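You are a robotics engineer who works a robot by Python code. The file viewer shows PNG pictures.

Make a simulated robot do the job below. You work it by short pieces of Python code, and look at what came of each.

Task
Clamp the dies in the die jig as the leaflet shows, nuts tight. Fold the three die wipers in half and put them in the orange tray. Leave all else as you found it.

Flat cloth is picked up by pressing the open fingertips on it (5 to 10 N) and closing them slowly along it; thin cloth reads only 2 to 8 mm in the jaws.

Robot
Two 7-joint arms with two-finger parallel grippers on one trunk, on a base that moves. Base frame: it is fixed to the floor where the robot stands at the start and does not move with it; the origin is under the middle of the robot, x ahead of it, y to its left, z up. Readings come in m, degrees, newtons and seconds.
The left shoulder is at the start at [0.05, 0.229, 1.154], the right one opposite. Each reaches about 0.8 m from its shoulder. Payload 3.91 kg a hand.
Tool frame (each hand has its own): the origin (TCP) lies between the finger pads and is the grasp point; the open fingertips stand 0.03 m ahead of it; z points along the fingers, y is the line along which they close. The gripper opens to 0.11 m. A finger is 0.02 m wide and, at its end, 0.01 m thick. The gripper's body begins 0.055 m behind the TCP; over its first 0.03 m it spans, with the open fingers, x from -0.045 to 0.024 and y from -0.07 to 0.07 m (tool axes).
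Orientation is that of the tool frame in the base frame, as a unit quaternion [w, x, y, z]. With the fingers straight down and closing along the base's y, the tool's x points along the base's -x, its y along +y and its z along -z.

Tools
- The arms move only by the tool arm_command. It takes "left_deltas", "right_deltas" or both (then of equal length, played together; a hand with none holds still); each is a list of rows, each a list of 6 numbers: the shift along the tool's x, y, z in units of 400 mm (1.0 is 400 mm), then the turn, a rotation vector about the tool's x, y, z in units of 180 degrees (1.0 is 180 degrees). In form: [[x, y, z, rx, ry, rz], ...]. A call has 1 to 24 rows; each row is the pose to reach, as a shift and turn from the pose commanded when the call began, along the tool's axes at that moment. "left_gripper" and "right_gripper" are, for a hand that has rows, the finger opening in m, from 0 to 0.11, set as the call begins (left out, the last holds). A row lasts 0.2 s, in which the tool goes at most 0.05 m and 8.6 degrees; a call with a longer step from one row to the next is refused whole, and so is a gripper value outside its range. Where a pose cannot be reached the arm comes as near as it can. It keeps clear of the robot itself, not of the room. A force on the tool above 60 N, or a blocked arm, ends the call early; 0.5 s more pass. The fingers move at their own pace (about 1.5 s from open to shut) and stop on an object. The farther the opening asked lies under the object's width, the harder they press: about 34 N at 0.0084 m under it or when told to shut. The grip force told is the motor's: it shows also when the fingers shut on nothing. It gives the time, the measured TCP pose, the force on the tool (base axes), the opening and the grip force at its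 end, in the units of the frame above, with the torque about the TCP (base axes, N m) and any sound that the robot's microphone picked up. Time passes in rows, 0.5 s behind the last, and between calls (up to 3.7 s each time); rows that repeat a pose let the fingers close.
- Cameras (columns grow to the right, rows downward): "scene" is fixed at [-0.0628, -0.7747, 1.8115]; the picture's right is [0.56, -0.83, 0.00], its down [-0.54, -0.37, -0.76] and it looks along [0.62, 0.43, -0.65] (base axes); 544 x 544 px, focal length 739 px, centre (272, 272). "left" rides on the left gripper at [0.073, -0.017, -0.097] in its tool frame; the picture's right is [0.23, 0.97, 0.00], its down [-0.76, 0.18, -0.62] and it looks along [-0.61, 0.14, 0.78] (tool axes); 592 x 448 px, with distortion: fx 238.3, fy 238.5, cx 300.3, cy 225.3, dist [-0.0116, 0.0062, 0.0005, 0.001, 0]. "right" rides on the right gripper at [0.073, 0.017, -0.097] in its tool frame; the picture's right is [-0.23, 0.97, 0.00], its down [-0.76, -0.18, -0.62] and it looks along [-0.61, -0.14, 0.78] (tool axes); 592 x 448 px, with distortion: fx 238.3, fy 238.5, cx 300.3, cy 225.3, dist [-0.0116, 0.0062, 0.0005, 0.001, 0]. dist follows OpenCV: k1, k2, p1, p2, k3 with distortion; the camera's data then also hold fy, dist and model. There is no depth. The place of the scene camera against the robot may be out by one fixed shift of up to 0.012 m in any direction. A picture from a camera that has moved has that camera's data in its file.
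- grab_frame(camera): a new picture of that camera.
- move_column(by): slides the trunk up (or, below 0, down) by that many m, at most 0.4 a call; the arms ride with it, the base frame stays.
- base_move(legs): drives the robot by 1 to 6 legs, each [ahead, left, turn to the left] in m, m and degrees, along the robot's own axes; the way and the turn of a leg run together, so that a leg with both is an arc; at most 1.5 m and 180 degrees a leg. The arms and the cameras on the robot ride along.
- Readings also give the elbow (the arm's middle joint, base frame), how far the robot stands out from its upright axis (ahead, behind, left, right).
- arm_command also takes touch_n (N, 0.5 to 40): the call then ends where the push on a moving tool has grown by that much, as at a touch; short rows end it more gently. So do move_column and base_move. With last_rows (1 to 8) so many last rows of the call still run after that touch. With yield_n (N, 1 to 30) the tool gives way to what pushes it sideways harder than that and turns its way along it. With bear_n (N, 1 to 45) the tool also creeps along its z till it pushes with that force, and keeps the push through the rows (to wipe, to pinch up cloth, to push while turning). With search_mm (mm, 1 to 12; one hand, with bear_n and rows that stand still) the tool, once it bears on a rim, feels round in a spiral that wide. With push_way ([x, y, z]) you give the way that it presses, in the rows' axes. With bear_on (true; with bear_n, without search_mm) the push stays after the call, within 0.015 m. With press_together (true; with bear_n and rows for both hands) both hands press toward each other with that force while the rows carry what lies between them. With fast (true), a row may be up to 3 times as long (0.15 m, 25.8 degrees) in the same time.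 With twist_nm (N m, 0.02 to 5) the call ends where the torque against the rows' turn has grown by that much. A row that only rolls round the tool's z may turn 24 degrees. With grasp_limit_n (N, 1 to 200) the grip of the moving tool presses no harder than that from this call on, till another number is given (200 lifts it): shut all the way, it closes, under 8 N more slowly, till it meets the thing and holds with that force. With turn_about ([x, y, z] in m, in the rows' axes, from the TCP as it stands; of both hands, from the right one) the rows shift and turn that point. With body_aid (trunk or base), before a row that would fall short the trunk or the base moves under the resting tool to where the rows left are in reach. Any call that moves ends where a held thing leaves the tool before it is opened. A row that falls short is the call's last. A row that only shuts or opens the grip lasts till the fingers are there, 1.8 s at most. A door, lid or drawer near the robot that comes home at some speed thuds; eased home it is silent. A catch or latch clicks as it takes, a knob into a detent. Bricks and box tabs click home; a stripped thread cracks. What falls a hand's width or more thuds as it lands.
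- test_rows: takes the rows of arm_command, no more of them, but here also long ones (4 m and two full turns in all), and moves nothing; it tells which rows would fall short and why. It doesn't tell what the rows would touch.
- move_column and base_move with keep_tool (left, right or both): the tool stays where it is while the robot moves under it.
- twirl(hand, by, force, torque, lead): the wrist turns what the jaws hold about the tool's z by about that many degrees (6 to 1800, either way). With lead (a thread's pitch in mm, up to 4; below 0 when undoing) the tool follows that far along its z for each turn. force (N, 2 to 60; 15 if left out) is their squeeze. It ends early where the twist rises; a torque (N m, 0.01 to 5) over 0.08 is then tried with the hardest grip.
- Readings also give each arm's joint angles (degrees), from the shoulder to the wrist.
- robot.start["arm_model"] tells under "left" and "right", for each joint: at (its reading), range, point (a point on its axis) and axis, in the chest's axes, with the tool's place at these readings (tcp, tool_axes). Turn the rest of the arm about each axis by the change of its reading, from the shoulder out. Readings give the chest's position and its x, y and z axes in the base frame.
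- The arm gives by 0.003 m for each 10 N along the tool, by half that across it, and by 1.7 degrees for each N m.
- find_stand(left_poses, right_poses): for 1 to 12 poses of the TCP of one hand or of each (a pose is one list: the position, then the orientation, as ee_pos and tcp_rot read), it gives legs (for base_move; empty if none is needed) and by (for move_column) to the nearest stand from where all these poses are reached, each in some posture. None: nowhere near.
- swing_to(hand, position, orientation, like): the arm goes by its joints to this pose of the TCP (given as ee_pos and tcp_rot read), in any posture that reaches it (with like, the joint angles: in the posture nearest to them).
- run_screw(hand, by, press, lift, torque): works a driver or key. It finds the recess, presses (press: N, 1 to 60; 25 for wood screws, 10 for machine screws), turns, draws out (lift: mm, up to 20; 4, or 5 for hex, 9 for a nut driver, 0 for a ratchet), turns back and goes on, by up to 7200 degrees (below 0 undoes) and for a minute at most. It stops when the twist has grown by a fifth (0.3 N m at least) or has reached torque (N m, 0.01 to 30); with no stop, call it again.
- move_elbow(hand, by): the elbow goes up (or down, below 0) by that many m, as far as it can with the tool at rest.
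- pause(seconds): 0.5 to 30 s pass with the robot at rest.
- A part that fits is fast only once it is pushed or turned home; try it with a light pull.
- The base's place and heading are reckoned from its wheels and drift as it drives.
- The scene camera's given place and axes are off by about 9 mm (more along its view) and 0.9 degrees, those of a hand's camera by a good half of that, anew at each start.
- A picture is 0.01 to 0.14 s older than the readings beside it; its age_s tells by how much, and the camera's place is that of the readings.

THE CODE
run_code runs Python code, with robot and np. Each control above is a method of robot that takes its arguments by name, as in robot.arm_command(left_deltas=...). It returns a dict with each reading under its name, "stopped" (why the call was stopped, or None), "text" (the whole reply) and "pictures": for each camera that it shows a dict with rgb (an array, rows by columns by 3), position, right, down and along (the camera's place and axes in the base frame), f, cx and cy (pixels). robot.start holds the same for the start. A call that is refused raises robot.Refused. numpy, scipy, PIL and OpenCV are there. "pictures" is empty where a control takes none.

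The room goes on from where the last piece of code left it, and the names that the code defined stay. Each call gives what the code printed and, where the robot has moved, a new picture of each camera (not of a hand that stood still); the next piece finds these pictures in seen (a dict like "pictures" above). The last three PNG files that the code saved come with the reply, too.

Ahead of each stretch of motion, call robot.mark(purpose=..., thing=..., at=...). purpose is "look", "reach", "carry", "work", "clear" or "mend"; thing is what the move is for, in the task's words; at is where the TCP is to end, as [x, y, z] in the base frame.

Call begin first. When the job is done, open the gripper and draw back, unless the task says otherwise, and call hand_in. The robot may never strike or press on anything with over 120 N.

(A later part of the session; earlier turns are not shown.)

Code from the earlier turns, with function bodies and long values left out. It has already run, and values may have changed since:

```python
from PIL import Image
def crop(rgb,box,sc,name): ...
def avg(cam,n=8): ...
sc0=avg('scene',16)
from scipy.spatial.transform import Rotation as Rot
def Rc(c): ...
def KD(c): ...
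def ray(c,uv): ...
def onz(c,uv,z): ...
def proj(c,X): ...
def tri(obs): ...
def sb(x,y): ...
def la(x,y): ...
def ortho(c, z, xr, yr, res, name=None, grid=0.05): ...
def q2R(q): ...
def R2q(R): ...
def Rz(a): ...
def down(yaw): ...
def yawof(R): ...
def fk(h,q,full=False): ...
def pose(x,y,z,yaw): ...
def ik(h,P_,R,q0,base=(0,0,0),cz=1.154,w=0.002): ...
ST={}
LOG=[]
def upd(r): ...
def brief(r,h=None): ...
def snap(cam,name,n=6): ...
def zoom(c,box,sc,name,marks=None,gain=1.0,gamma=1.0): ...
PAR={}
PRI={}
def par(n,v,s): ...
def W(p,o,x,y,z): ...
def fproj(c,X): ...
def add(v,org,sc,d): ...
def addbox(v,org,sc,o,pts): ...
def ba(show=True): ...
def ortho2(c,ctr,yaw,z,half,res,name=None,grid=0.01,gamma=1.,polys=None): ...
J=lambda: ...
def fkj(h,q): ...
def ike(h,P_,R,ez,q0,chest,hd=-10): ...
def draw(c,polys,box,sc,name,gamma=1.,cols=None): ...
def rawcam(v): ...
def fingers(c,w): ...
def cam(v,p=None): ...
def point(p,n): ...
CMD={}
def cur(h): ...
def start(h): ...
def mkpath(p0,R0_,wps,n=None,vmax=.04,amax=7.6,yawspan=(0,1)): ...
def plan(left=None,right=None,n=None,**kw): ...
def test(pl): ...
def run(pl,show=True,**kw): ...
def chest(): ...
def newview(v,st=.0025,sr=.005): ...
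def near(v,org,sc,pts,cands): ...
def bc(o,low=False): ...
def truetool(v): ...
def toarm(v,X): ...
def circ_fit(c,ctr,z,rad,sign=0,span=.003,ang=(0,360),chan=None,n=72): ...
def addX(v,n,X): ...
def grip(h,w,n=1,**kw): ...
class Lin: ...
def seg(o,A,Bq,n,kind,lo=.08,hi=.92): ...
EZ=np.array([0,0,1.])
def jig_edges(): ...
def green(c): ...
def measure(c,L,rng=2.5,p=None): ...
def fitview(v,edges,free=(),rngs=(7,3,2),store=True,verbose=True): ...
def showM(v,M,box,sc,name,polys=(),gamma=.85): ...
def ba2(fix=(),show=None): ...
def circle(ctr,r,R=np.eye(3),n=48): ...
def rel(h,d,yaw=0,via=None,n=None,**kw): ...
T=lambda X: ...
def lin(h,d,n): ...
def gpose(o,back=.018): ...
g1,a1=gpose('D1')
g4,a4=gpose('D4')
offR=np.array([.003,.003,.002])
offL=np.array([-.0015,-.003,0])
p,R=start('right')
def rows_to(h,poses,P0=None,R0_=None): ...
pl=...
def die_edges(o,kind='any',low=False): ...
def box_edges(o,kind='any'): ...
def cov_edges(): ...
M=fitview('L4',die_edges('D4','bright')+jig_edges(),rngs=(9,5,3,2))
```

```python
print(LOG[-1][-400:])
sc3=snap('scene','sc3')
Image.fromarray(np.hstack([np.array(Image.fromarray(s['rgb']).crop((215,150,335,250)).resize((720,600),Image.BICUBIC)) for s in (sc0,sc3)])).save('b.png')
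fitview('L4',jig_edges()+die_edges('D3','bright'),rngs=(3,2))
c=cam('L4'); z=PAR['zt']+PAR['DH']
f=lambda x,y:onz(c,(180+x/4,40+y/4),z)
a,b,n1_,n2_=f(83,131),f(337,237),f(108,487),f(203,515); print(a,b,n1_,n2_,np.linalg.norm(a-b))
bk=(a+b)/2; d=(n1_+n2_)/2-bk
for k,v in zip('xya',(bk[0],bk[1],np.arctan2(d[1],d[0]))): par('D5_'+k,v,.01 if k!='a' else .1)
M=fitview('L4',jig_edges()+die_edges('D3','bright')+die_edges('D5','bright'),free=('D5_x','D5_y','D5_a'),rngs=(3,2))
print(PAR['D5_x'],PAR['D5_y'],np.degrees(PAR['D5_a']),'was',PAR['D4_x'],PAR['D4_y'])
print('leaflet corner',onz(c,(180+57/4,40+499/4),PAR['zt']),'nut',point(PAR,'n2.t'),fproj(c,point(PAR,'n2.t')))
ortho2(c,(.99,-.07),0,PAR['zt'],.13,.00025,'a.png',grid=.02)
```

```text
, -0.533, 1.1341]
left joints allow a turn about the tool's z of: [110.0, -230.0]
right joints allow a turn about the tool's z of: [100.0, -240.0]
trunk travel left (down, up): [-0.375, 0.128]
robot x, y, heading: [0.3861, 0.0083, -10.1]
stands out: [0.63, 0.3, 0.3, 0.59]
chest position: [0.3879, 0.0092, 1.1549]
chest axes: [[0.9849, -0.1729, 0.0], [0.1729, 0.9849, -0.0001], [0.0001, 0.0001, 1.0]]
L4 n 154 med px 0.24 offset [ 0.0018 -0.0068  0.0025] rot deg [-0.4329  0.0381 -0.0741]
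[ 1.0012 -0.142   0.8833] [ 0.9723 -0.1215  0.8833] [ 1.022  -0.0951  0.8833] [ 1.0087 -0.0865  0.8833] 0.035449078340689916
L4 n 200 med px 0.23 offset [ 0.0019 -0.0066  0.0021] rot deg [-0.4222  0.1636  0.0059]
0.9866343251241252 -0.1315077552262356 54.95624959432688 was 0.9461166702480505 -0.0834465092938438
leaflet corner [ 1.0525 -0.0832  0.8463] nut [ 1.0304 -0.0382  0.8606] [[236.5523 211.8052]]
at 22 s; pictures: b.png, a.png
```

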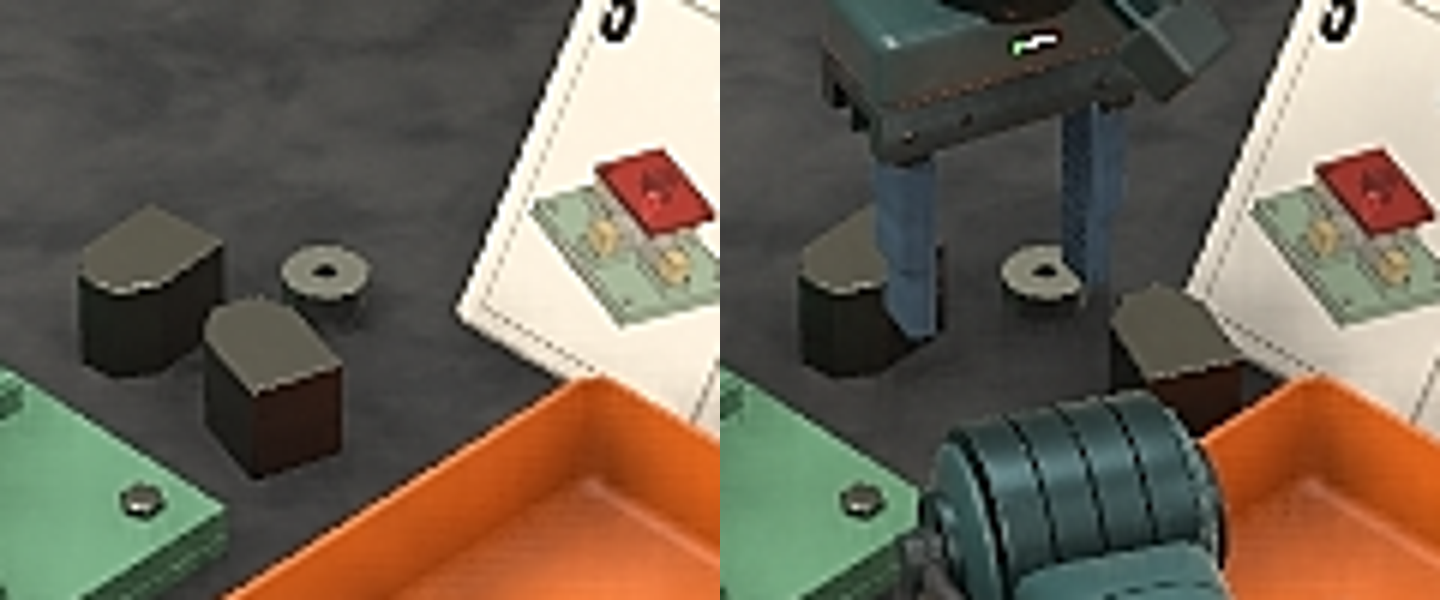

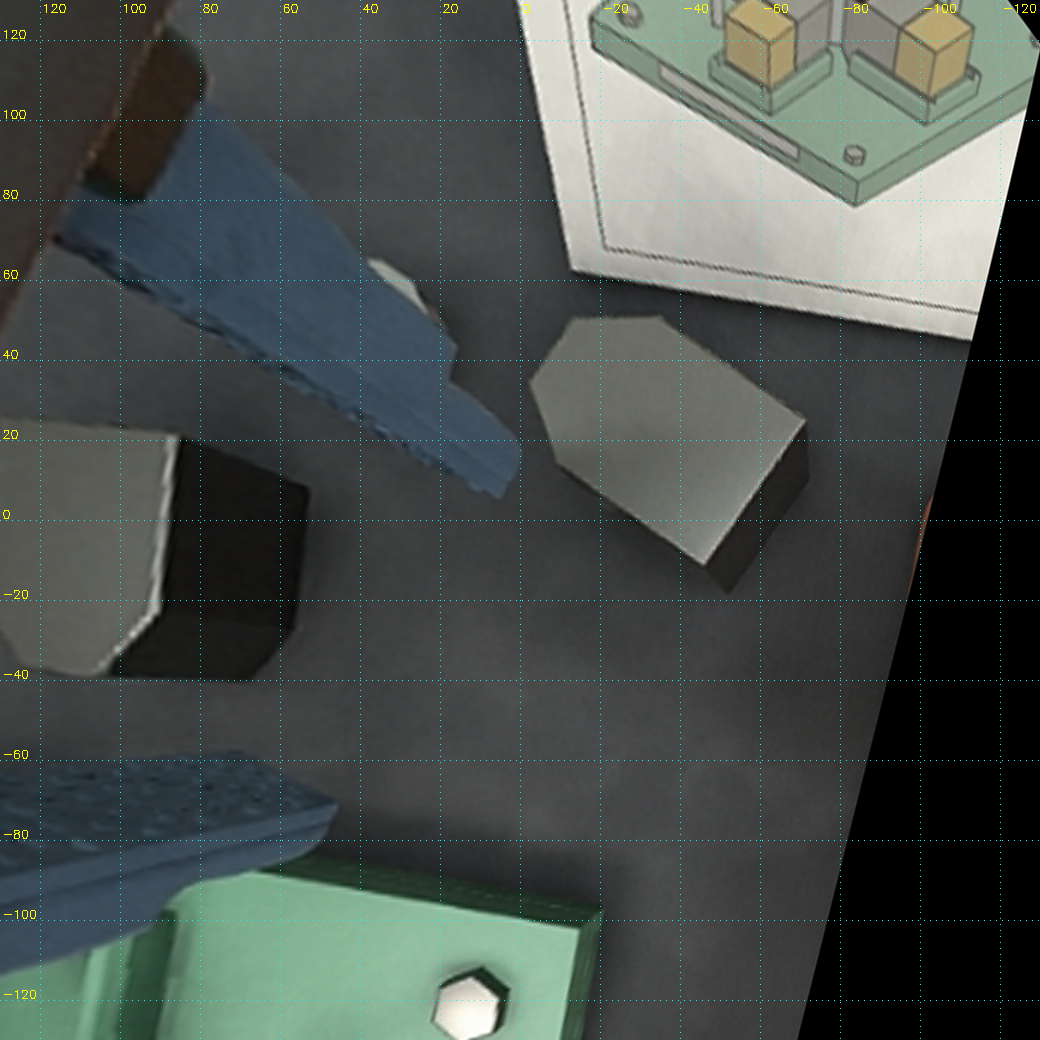

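```python
c=cam('sc0'); BLc=onz(c,(291.6,202.8),PAR['zt']); BRc=onz(c,(454,296),PAR['zt']); e=(BRc-BLc)/np.linalg.norm(BRc-BLc); nrm=np.array([-e[1],e[0],0])
print(BLc,BRc,nrm)
for uv,P0 in(((344.6,70),BLc),((526,147.5),BRc)):
    o,d=ray(c,uv); X=o+d*((P0-o)@e)/(d@e); print(X,'lean',np.degrees(np.arctan2((X-P0)@nrm,X[2]-P0[2])))
lean=np.arctan2((X-P0)@nrm,X[2]-P0[2]); LN=nrm*np.cos(lean)-EZ*np.sin(lean)
g5,a5=gpose('D5',.015); R5_=down(a5)
for nm,L in dict(fingertip=[[sx*.01,sy*.036,.03] for sx in(1,-1) for sy in(1,-1)],fingerthick=[[sx*.01,sy*.043,.005] for sx in(1,-1) for sy in(1,-1)],body=[[x,y,-.055] for x in(-.045,.024) for y in(-.07,.07)]).items():
    print(nm,[round(float(-(g5+R5_@np.array(l)-BLc)@LN),4) for l in L])
p,R=truetool('R8'); print('D1 grasp in tool',R.T@(g1-p),'yaw diff',a1-yawof(R))
```

```text
[ 1.0518 -0.0828  0.8463] [ 0.9801 -0.4992  0.8463] [ 0.9855 -0.1697  0.    ]
[ 1.2001 -0.1083  1.1083] lean 29.861279442842527
[ 1.1227 -0.5238  1.1115] lean 28.607309714988485
fingertip [0.084, 0.0268, 0.0765, 0.0193]
fingerthick [0.1015, 0.0332, 0.094, 0.0257]
body [0.0199, 0.1311, 0.0458, 0.1569]
D1 grasp in tool [-0.0007  0.0007  0.0431] yaw diff -0.23526952329470419
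at 22 s; pictures: none, as the robot has not moved
```

```python
def goto_true(h,v,X,yaw):
    """shift and turn (for rel) that bring the true tool of view v to world X, yaw"""
    p,R=truetool(v); return np.array(X)-p,(yaw-yawof(R)+180)%360-180
def fix_move(h,d,dy,n=None,frac=.45):
    d=np.array(d); return rel(h,d,dy,via=[[d[0],d[1],d[2]*frac]],n=n)
d,dy=goto_true('right','R8',g1,a1); print(d,dy)
robot.mark(purpose='reach',thing='dies',at=[float(a) for a in cur('right')[0]+d])
run(fix_move('right',d,dy,n=4))
R9=snap('right','R9',4); M=fitview('R9',die_edges('D1','bright'),rngs=(12,6,3,2)); p,R=truetool('R9'); e=R.T@(g1-p); print('in tool',e,a1-yawof(R))
if np.abs(e).max()<.003:
    grip('right',0)
    R10=snap('right','R10',4)
    robot.mark(purpose='carry',thing='dies',at=[.655,-.30,.96])
    run(rel('right',[.012,.012,.065],via=[[0,0,.03]]))
    R11=snap('right','R11',4)
    Image.fromarray(np.hstack([np.array(Image.fromarray(s['rgb']).crop((235,130,365,275)).resize((455,507),Image.BICUBIC)) for s in (R9,R10,R11)])).save('a.png')
```

```text
[-0.0006 -0.0005 -0.0431] -0.23526952329470419
t=22.8 stop=None
 right pos [0.6399, -0.3112, 0.8934] yaw 160.9 F [0.2, 0.1, 0.0] T [-0.03, 0.03, 0.01] w 0.0536 grip 0.1 q [69.3, 75.1, -84.7, 135.9, -104.5, 83.6, 70.5]
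R9 n 40 med px 0.14 offset [0.006  0.0026 0.0009] rot deg [-0.0604 -0.1647  0.0282]
in tool [-0.0008 -0.0004  0.0009] 0.2681280718331607
t=23.6 stop=None
 right pos [0.64, -0.3112, 0.8935] yaw 160.9 F [0.2, 0.0, 0.3] T [-0.1, 0.06, 0.0] w 0.0356 grip 34.2 q [69.3, 75.0, -84.7, 135.9, -104.5, 83.7, 70.6]
  right off by [-0.0019  0.0002  0.0009]
t=24.5 stop=None
 right pos [0.6517, -0.2992, 0.9591] yaw 160.8 F [-0.1, -0.2, -5.5] T [0.04, -0.02, -0.01] w 0.0356 grip 34.4 q [81.0, 72.2, -81.4, 136.3, -92.1, 91.8, 73.1]
at 24 s; pictures: scene, right, a.png
```

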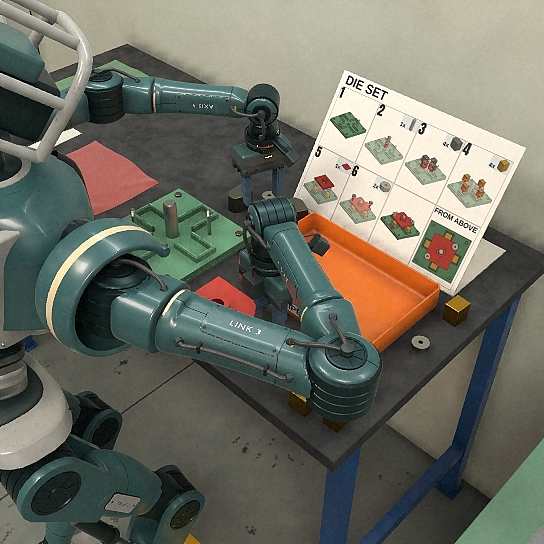

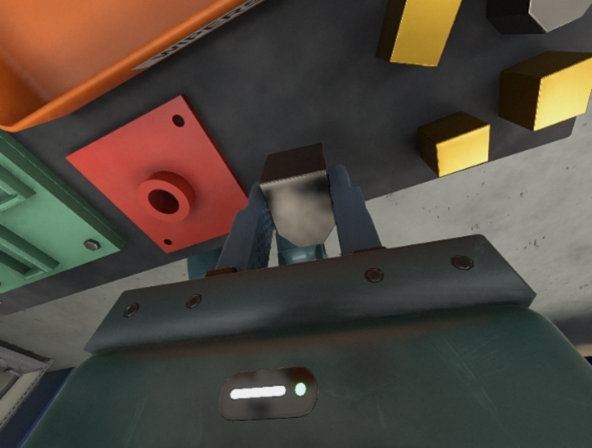

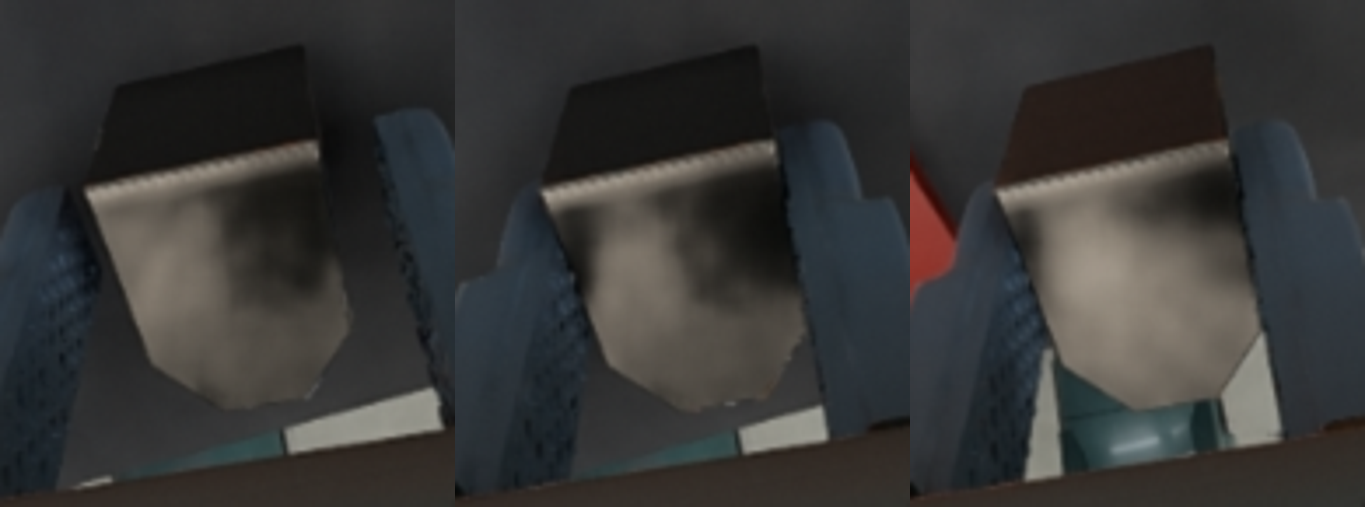

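```python
HELD={}
def hold(h,o,v):
    p,R=truetool(v); HELD[h]=(R.T@(W(PAR,o,0,0,PAR['zt'])-p),R.T@Rz(np.degrees(PAR[o+'_a'])))
hold('right','D1','R9'); print(HELD)
robot.mark(purpose='reach',thing='dies',at=[.985,-.069,.937])
r=upd(robot.base_move(legs=[[0.03,0,0]])); brief(r); print(r['robot x, y, heading'],r['chest position']); CMD.clear()
L5=snap('left','L5'); newview('L5',.005,.008)
for i in range(3): PAR[f'L5_vt{i}']=PAR[f'L4_vt{i}'];PAR[f'L5_vr{i}']=PAR[f'L4_vr{i}']
M=fitview('L5',jig_edges()+die_edges('D3','bright')+die_edges('D5','bright'),rngs=(7,4,2))
showM('L5',M,(150,0,592,300),3,'a.png')
```

```text
{'right': (array([ 0.0168, -0.0004,  0.0481]), array([[-1.    ,  0.0047,  0.007 ],
       [ 0.0047,  1.    , -0.0006],
       [-0.007 , -0.0006, -1.    ]]))}
t=25.6 stop=None
 left pos [0.9861, -0.0695, 0.9362] yaw 62.7 F [0.3, -0.1, -0.2] T [0.02, 0.05, 0.01] w 0.0565 grip 0.0 q [87.5, 5.2, -91.1, 54.0, -91.4, 87.9, -58.6]
 right pos [0.6825, -0.3048, 0.9579] yaw 160.8 F [0.3, 0.1, -4.9] T [-0.02, 0.03, 0.01] w 0.0356 grip 34.3 q [80.9, 72.3, -81.5, 136.3, -92.2, 91.7, 73.0]
[0.4171, 0.0044, -10.0] [0.4184, 0.0035, 1.1543]
L5 n 138 med px 0.16 offset [ 0.0024 -0.0064  0.0021] rot deg [-0.4219  0.2649  0.0164]
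at 26 s; pictures: scene, right, left, a.png
```

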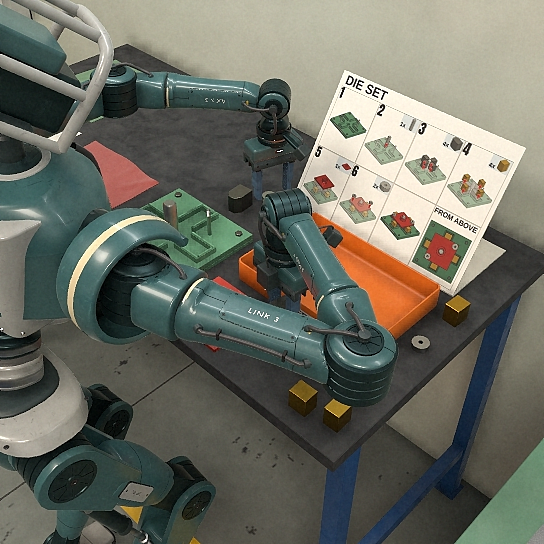

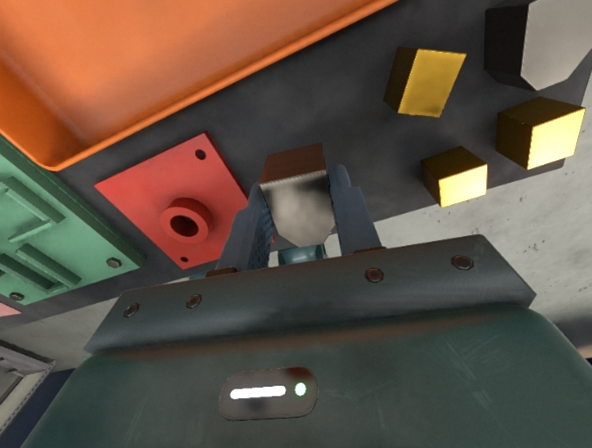

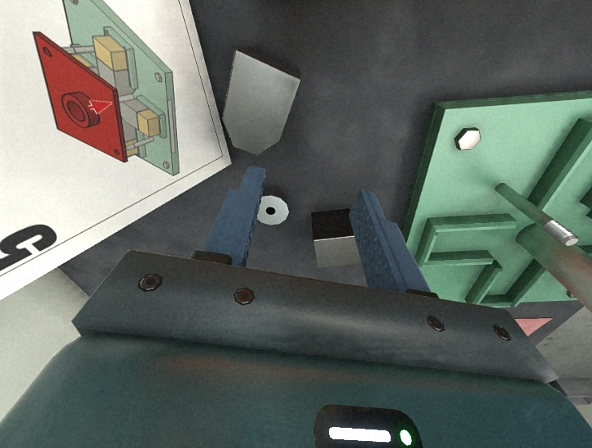

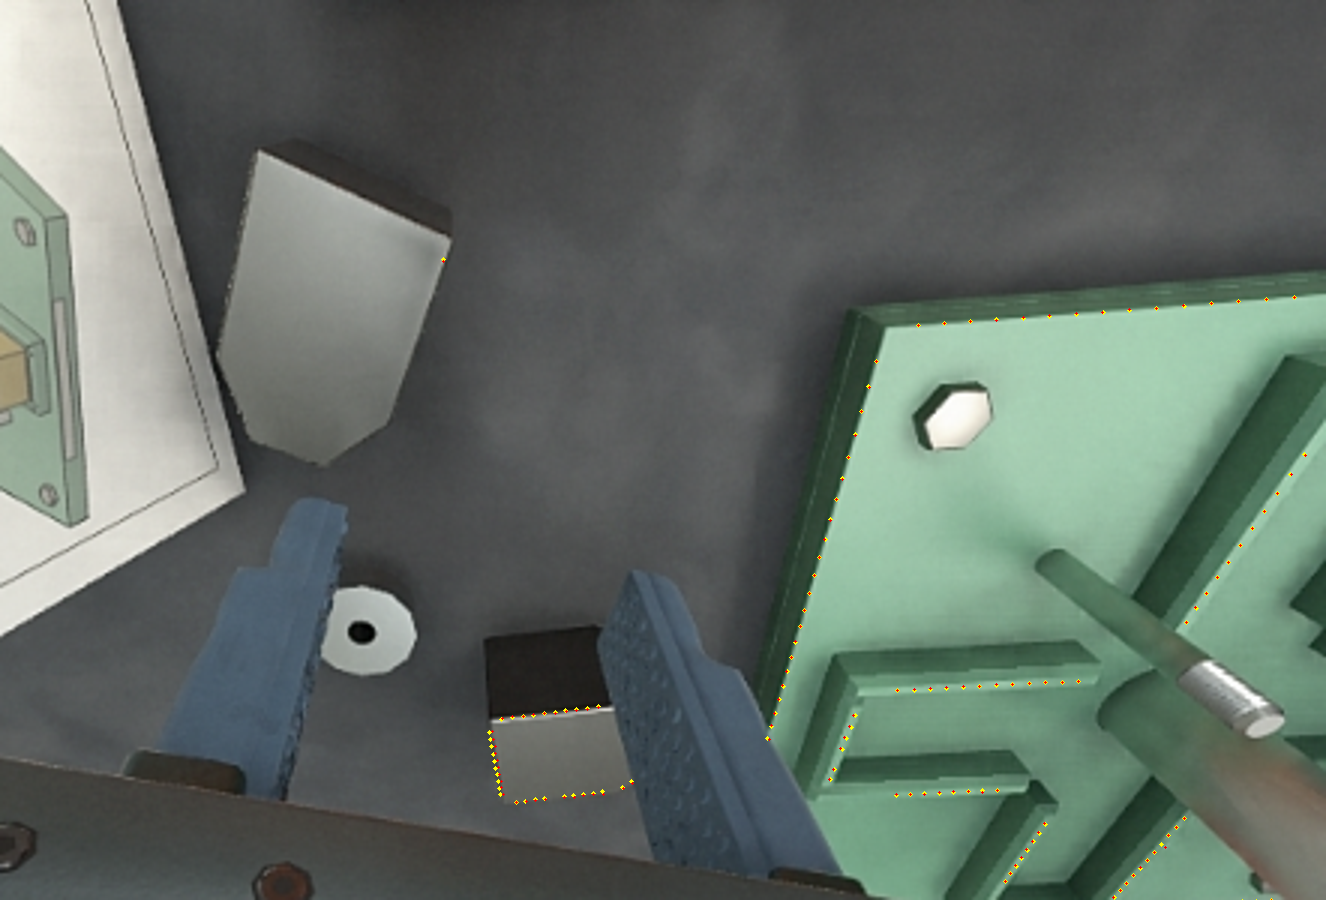

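```python
c=cam('L5'); z=PAR['zt']+PAR['DH']
f=lambda x,y:onz(c,(150+x/3,y/3),z)
a,b,n1_,n2_=f(259,151),f(450,238),f(251,441),f(322,466); print(a,b,n1_,n2_,np.linalg.norm(a-b))
bk=(a+b)/2; d=(n1_+n2_)/2-bk
for k,v in zip('xya',(bk[0],bk[1],np.arctan2(d[1],d[0]))): par('D6_'+k,v,.01 if k!='a' else .1)
M=fitview('L5',jig_edges()+die_edges('D3','bright')+die_edges('D6','bright'),free=('D6_x','D6_y','D6_a'),rngs=(3,2))
print(PAR['D6_x'],PAR['D6_y'],np.degrees(PAR['D6_a']),'was',PAR['D5_x'],PAR['D5_y'],np.degrees(PAR['D5_a']))
print('leaflet corner',onz(cam('L5'),(150+245/3,490/3),PAR['zt']),'nut',onz(cam('L5'),(150+362/3,632/3),PAR['zt']+PAR['NH']))
showM('L5',M,(190,30,330,180),6,'a.png')
```

```text
[ 1.0094 -0.1522  0.8833] [ 0.9811 -0.132   0.8833] [ 1.031  -0.1062  0.8833] [ 1.0183 -0.0973  0.8833] 0.03478064378216874
L5 n 182 med px 0.14 offset [ 0.0025 -0.0062  0.0018] rot deg [-0.4426  0.3388  0.0771]
0.9951569782144505 -0.1417243982104228 53.911826709479904 was 0.9866343251241252 -0.1315077552262356 54.95624959432688
leaflet corner [ 1.0514 -0.0828  0.8463] nut [ 1.0306 -0.0386  0.8606]
at 26 s; pictures: a.png
```

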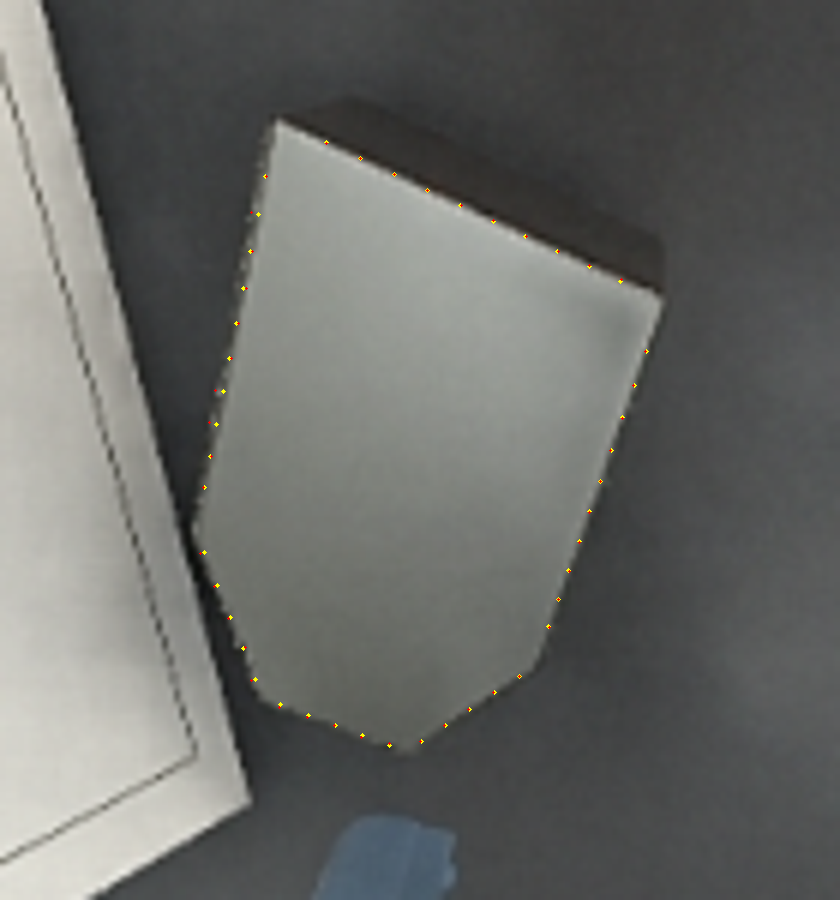

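```python
upd(robot.pause(seconds=0.5))
L6=snap('left','L6'); print('change',np.abs(L6['rgb'][40:160,215:305].astype(float)-L5['rgb'][40:160,215:305]).mean())
for k in 'xya': par('D7_'+k,PAR['D6_'+k],.01 if k!='a' else .1)
newview('L6',.005,.008)
for i in range(3): PAR[f'L6_vt{i}']=PAR[f'L5_vt{i}'];PAR[f'L6_vr{i}']=PAR[f'L5_vr{i}']
M=fitview('L6',jig_edges()+die_edges('D3','bright')+die_edges('D7','bright'),free=('D7_x','D7_y','D7_a'),rngs=(3,2),store=False)
print(PAR['D7_x'],PAR['D7_y'],np.degrees(PAR['D7_a']))
g6,a6=gpose('D6',.016); R5_=down(a6)
for nm,L in dict(fingertip=[[sx*.01,sy*.035,.03] for sx in(1,-1) for sy in(1,-1)],fingerthick=[[sx*.01,sy*.043,.005] for sx in(1,-1) for sy in(1,-1)],body=[[x,y,-.055] for x in(-.045,.024) for y in(-.07,.07)]).items():
    print(nm,[round(float(-(g6+R5_@np.array(l)-BLc)@LN),4) for l in L],[np.round(g6+R5_@np.array(l),3)[:2].tolist() for l in L])
d,dy=goto_true('left','L6',g6,a6); print(d,dy)
test(rel('left',d,dy,via=[[d[0],d[1],-.012]]))
```

```text
change 3.7756481481481483
L6 n 186 med px 0.13 offset [ 0.0025 -0.0062  0.002 ] rot deg [-0.4371  0.2885  0.0659]
0.9951494665650087 -0.14178868530524946 53.7605607077961
fingertip [0.0736, 0.0185, 0.0658, 0.0107] [[0.97, -0.116], [1.027, -0.157], [0.982, -0.1], [1.039, -0.141]]
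fingerthick [0.0919, 0.0242, 0.0841, 0.0164] [[0.964, -0.112], [1.033, -0.162], [0.976, -0.095], [1.045, -0.146]]
body [0.0103, 0.1204, 0.0371, 0.1473] [[1.088, -0.134], [0.975, -0.051], [1.047, -0.189], [0.934, -0.107]]
[ 0.0161 -0.0532 -0.0452] -8.827280700412047
3 rows: every row is in reach
at 26 s; pictures: scene
```

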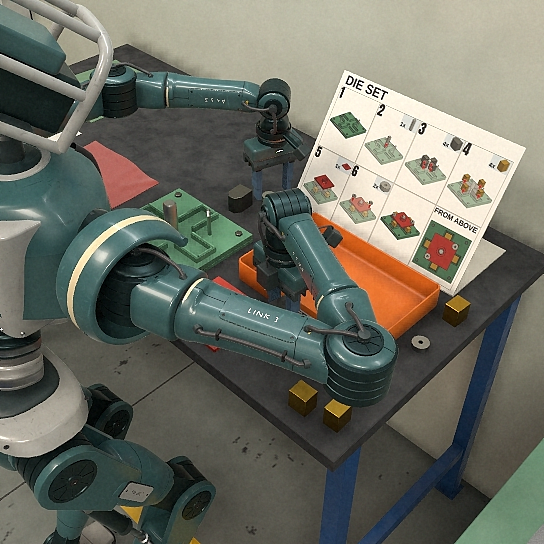

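```python
def carry_view(v,w,st=.005,sr=.008):
    newview(v,st,sr)
    for i in range(3): PAR[f'{v}_vt{i}']=PAR[f'{w}_vt{i}'];PAR[f'{v}_vr{i}']=PAR[f'{w}_vr{i}']; PRI[f'{v}_vr{i}']=(PAR[f'{w}_vr{i}'],.004)
robot.mark(purpose='reach',thing='dies',at=[float(a) for a in cur('left')[0]+d])
run(rel('left',[d[0],d[1],-.012],dy,n=4),left_gripper=.05)
L7=snap('left','L7'); carry_view('L7','L6')
M=fitview('L7',jig_edges()+die_edges('D3','bright')+die_edges('D6','bright'),rngs=(6,3,2))
d,dy=goto_true('left','L7',g6,a6); print(d,dy)
showM('L7',M,(150,0,592,300),3,'a.png')
```

```text
t=27.4 stop=None
 left pos [1.0018, -0.1224, 0.9246] yaw 53.8 F [0.3, 0.3, -0.2] T [-0.04, 0.04, 0.0] w 0.0504 grip 0.1 q [86.2, -12.8, -91.3, 24.4, -91.5, 86.9, -78.8]
L7 n 124 med px 0.13 offset [ 0.0026 -0.0072  0.0028] rot deg [-0.5001  0.2336  0.157 ]
[ 0.0002  0.0008 -0.0341] -0.09115510298371987
at 27 s; pictures: scene, left, a.png
```

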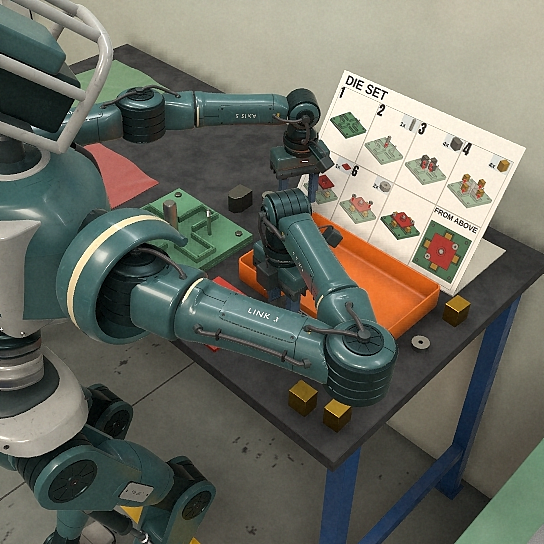

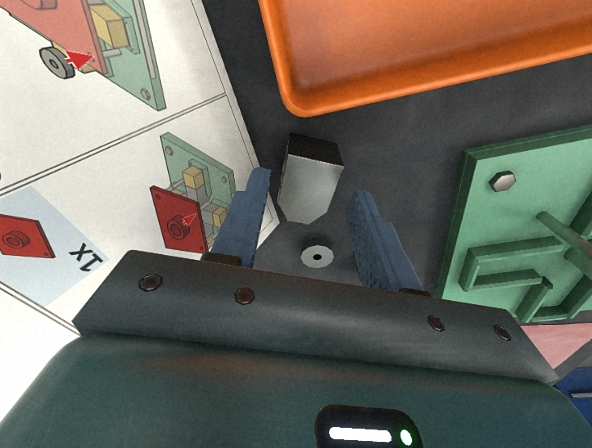

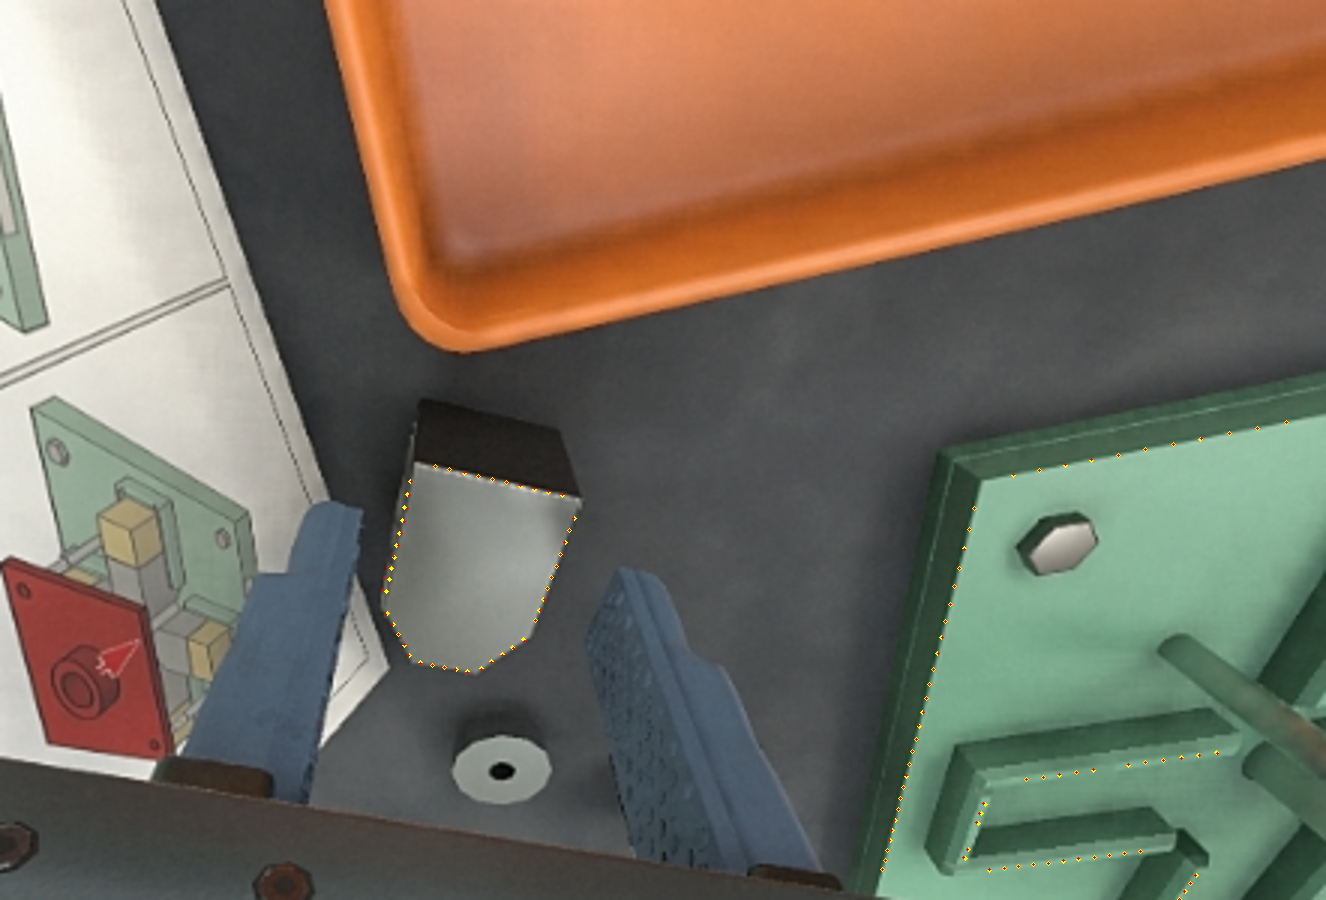

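```python
robot.mark(purpose='reach',thing='dies',at=[float(a) for a in cur('left')[0]+d])
r=run(lin('left',d+[0,0,.0005],3),touch_n=5)
L8=snap('left','L8'); carry_view('L8','L7')
M=fitview('L8',jig_edges()+die_edges('D6','bright'),rngs=(5,3,2)); p,R=truetool('L8'); e=R.T@(g6-p); print('in tool',e,a6-yawof(R))
if np.abs(e).max()<.003 and not r['stopped']:
    grip('left',0); hold('left','D6','L8'); print(HELD['left'])
    L9=snap('left','L9',4)
    Image.fromarray(np.hstack([np.array(Image.fromarray(s['rgb']).crop((235,130,385,275)).resize((600,580),Image.BICUBIC)) for s in (L8,L9)])).save('a.png')
SL=dict(near=0,right=90,far=180,left=270)   # nose direction in the jig frame
def slot_pose(k,rad,dz):
    a=np.degrees(PAR['jig_a'])+SL[k]; R=Rz(a); return np.array([PAR['jig_x'],PAR['jig_y'],PAR['zj']+dz])-R[:,0]*rad,R
def tool_for(h,X,R):
    t,Rh=HELD[h]; Rt=R@Rh.T; return X-Rt@t,Rt
def held_in(h,v):
    p,R=truetool(v); t,Rh=HELD[h]; return p+R@t,R@Rh
def jigloc(k,X):
    X0,R=slot_pose(k,0,0); return R.T@(X-X0)
```

```text
t=29.2 stop=None
 left pos [1.0023, -0.1222, 0.8906] yaw 53.8 F [0.3, 0.0, 0.0] T [0.0, 0.03, 0.0] w 0.0504 grip 0.0 q [82.8, -14.9, -92.4, 19.8, -92.3, 83.8, -81.2]
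L8 n 91 med px 0.15 offset [ 0.0026 -0.0072  0.0021] rot deg [-0.5438  0.5863  0.2735]
in tool [-0.0003  0.0006 -0.0006] -0.20708473056318155
t=30.7 stop=None
 left pos [1.0021, -0.1223, 0.8904] yaw 53.7 F [-0.7, 0.4, -0.2] T [-0.01, 0.05, 0.0] w 0.0356 grip 33.8 q [82.8, -14.8, -92.3, 19.9, -92.2, 83.8, -81.2]
(array([0.0154, 0.0002, 0.0465]), array([[-1.    , -0.0036,  0.0056],
       [-0.0036,  0.9999,  0.0098],
       [-0.0056,  0.0098, -0.9999]]))
at 31 s; pictures: scene, left, a.png
```

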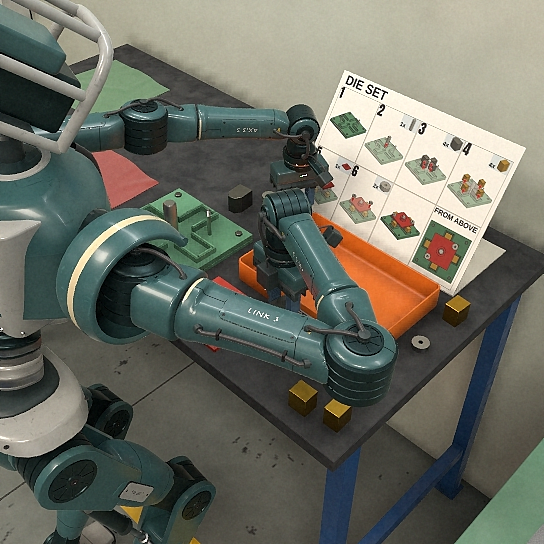

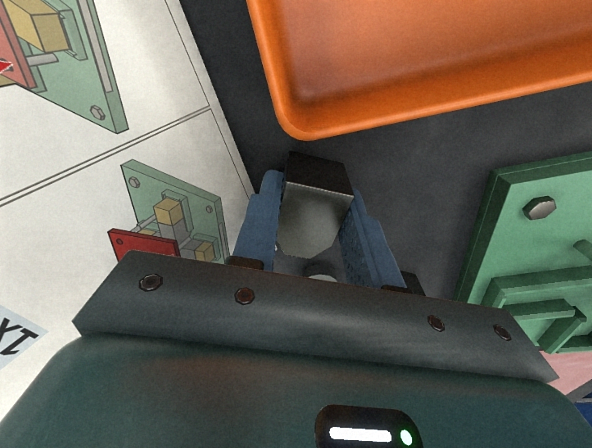

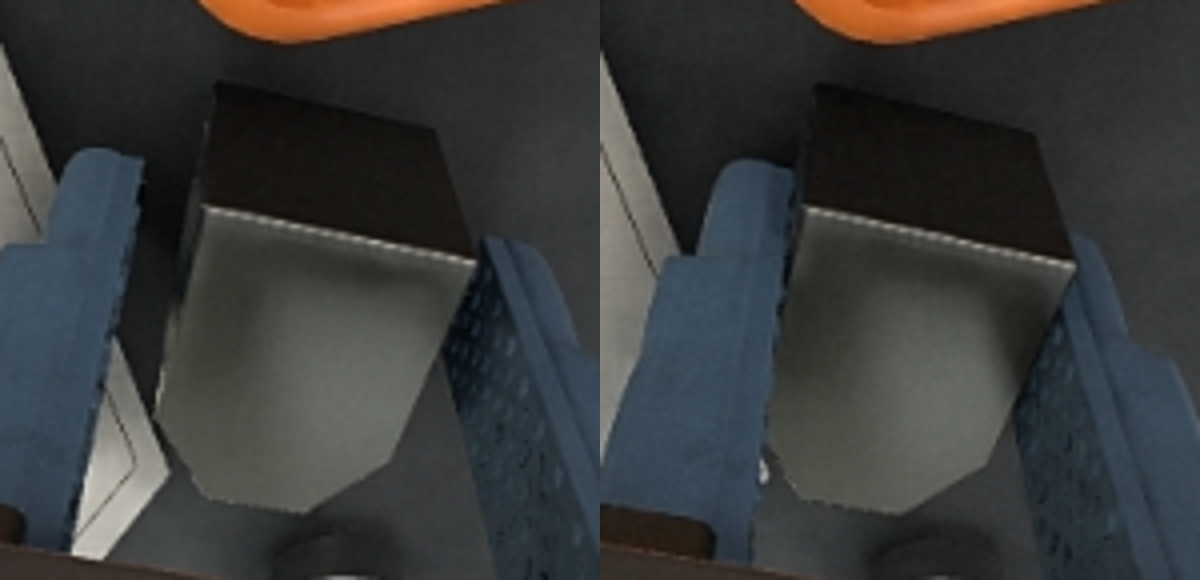

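```python
X,Rd=slot_pose('near',.0643+.010,.026); tp,tR=tool_for('left',X,Rd); tp=tp-[0,-.004,.001]; print(tp,yawof(tR))
p,R=start('left'); out=-Rd[:,0]
pl=plan(left=dict(p=[p+[-.003,.002,.04],[.95,-.09,1.005],[.80,.03,1.02],tp+out*.004+[0,0,.045],tp],R=down(yawof(tR)),span=(.15,.85)))
t=test(pl); print([np.round(a,3).tolist() for a,b in pl['left']])
```

```text
[0.7424 0.0562 0.9364] -9.806733761225713
13 rows: every row is in reach
[[1.001, -0.121, 0.913], [0.992, -0.115, 0.955], [0.97, -0.102, 0.99], [0.939, -0.082, 1.008], [0.912, -0.059, 1.012], [0.887, -0.037, 1.015], [0.862, -0.016, 1.017], [0.835, 0.006, 1.019], [0.804, 0.028, 1.02], [0.766, 0.046, 1.01], [0.738, 0.057, 0.98], [0.74, 0.057, 0.949], [0.742, 0.056, 0.936]]
at 31 s; pictures: scene
```

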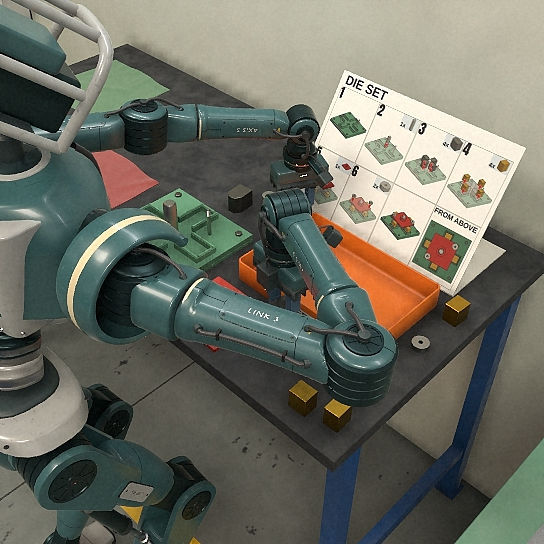

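```python
pl=plan(left=dict(p=[p+[-.003,.002,.04],[.95,-.09,1.008],[.80,.03,1.028],tp+out*.002+[0,0,.068],tp],R=down(yawof(tR)),span=(.15,.85)))
print([np.round(a,3).tolist() for a,b in pl['left'][-6:]])
robot.mark(purpose='carry',thing='dies',at=[float(a) for a in tp-[0,0,.025]])
r=run(pl)
L10=snap('left','L10'); M=fitview('L10',jig_edges(),rngs=(8,4,2))
def die_wire(X,R,DL=.05,DW=.036,DC=.014,DN=.016,DH=.037):
    P2=np.array([[0,-DW/2],[DL-DC,-DW/2],[DL,-DN/2],[DL,DN/2],[DL-DC,DW/2],[0,DW/2],[0,-DW/2]])
    top=np.c_[P2,np.full(7,DH)]@R.T+X; bot=np.c_[P2,np.zeros(7)]@R.T+X
    return [top,bot[5:],[top[0],bot[0]],[top[5],bot[5]]]
X,Rh=held_in('left','L10'); print('die back in slot frame',jigloc('near',X),'yaw err',np.degrees(Rot.from_matrix(Rh@slot_pose('near',0,0)[1].T).as_rotvec()))
showM('L10',M,(190,40,440,270),5,'a.png',polys=die_wire(X,Rh))
```

```text
[[0.819, 0.018, 1.028], [0.785, 0.038, 1.027], [0.749, 0.053, 1.015], [0.741, 0.057, 0.978], [0.742, 0.056, 0.949], [0.742, 0.056, 0.936]]
t=34.0 stop=None
 left pos [0.7421, 0.0569, 0.9368] yaw -9.8 F [0.0, -0.1, -5.4] T [0.04, 0.05, 0.0] w 0.0356 grip 34.0 q [84.6, 39.3, -90.5, 131.5, -95.7, 89.7, -87.6]
L10 n 124 med px 0.1 offset [ 0.0005 -0.0005 -0.0003] rot deg [ 0.0242  0.0534 -0.1013]
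die back in slot frame [-0.0746  0.0036  0.025 ] yaw err [-0.6979 -0.1573 -0.0482]
at 34 s; pictures: scene, left, a.png
```

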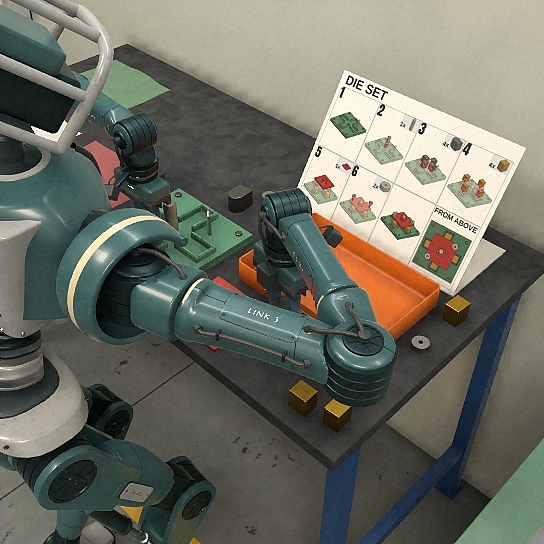

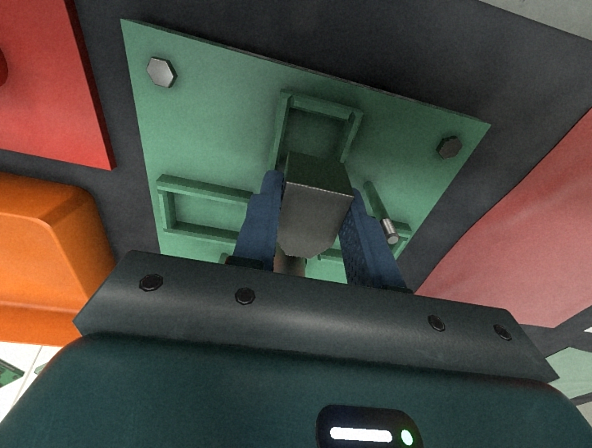

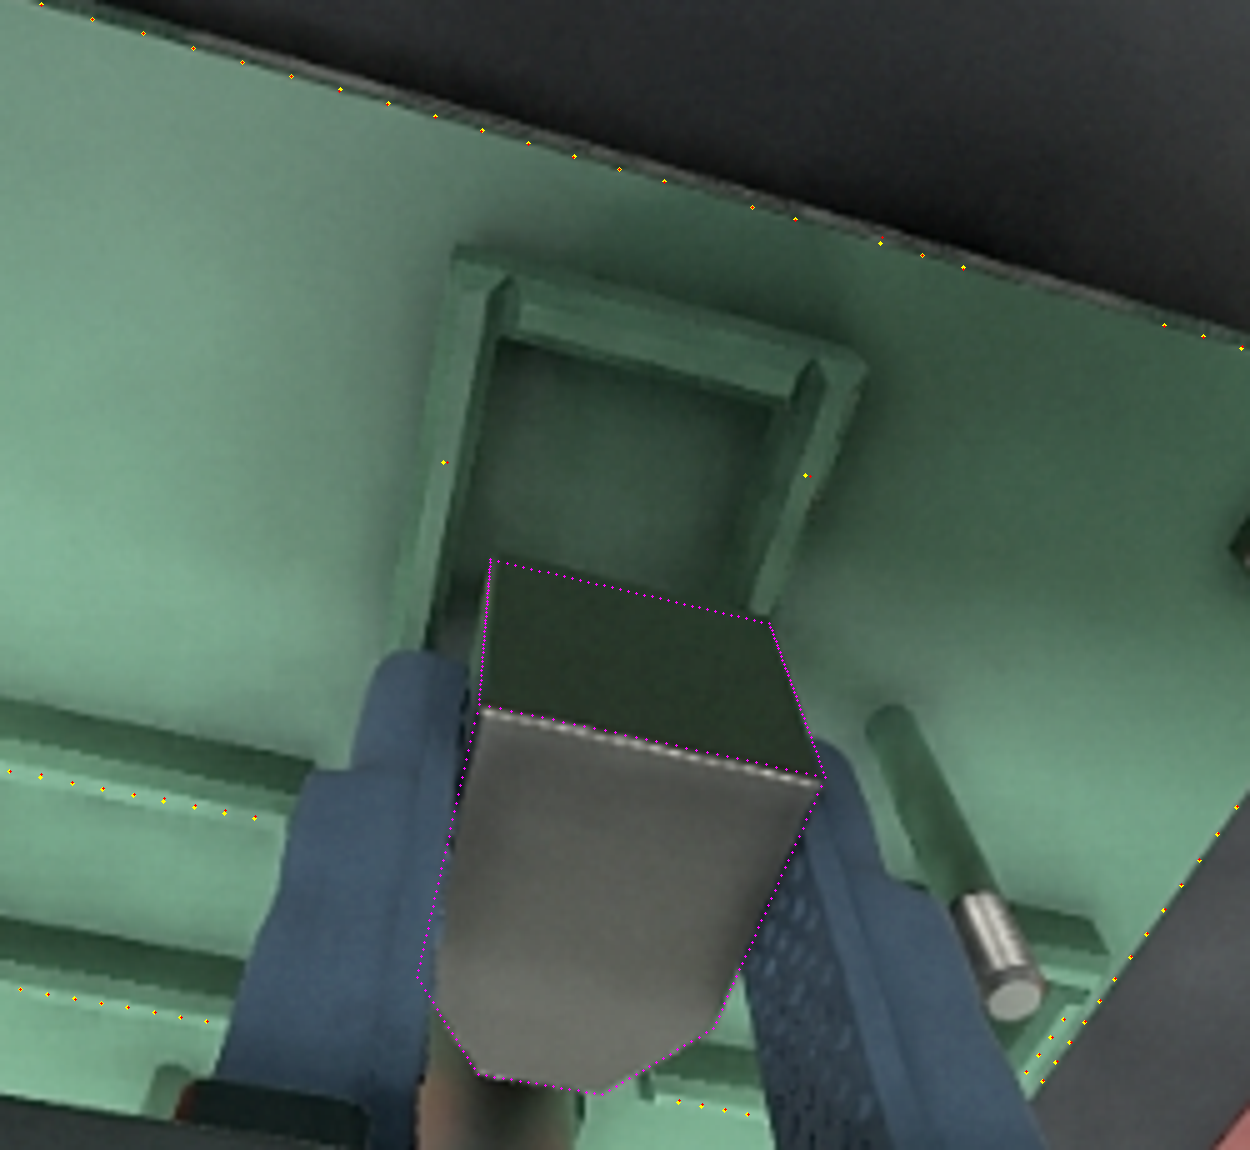

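```python
def seat(h,v,k,rad,first_dz=.018,rad_first=None,touch=6,over=.004):
    X,Rh=held_in(h,v); p,R=start(h); X0,Rs=slot_pose(k,rad,0)
    dyaw=np.degrees(Rot.from_matrix(Rs@Rh.T).as_rotvec()[2]); pt,Rt=truetool(v)
    def at(rr,dz):
        Xn=slot_pose(k,rr,dz)[0]; return (p+(Xn-Rz(dyaw)@(X-pt))-pt,Rz(dyaw)@R)
    rf=rad+.002 if rad_first is None else rad_first
    run({h:[at(rf,first_dz)]},show=False) if False else None
    rows=[at(rf,first_dz),at((rf+rad)/2,first_dz-.005),at(rad,.008),at(rad,.003),at(rad,0),at(rad,-over)]
    r=run({h:rows},touch_n=touch); print('height over floor at stop',cur(h)[0][2]-at(rad,0)[0][2]); return r
r=seat('left','L10','near',.0642)
L11=snap('left','L11'); carry_view('L11','L10'); M=fitview('L11',jig_edges(),rngs=(4,2))
X,Rh=held_in('left','L11'); print('die back in slot frame',jigloc('near',X))
showM('L11',M,(190,70,440,270),5,'a.png',polys=die_wire(X,Rh),gamma=.7)
```

```text
left off by [0.0003 0.0002 0.0064]
t=36.1 stop=stopped in row 6 (left hand): the force on the tool changed by as much as was asked; the commanded pose now lies on the row's line, as far along as the tool got
 left pos [0.7524, 0.0511, 0.9138] yaw -9.8 F [-0.8, 0.6, -4.5] T [0.0, 0.0, 0.01] w 0.0356 grip 34.0 q [82.1, 38.1, -92.6, 128.3, -99.5, 88.0, -89.4]
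height over floor at stop 0.0023681411470386493
L11 n 136 med px 0.19 offset [ 0.0006 -0.0015 -0.0002] rot deg [ 0.1708  0.0235 -0.0695]
die back in slot frame [-0.0632 -0.0011  0.0021]
at 36 s; pictures: scene, left, a.png
```

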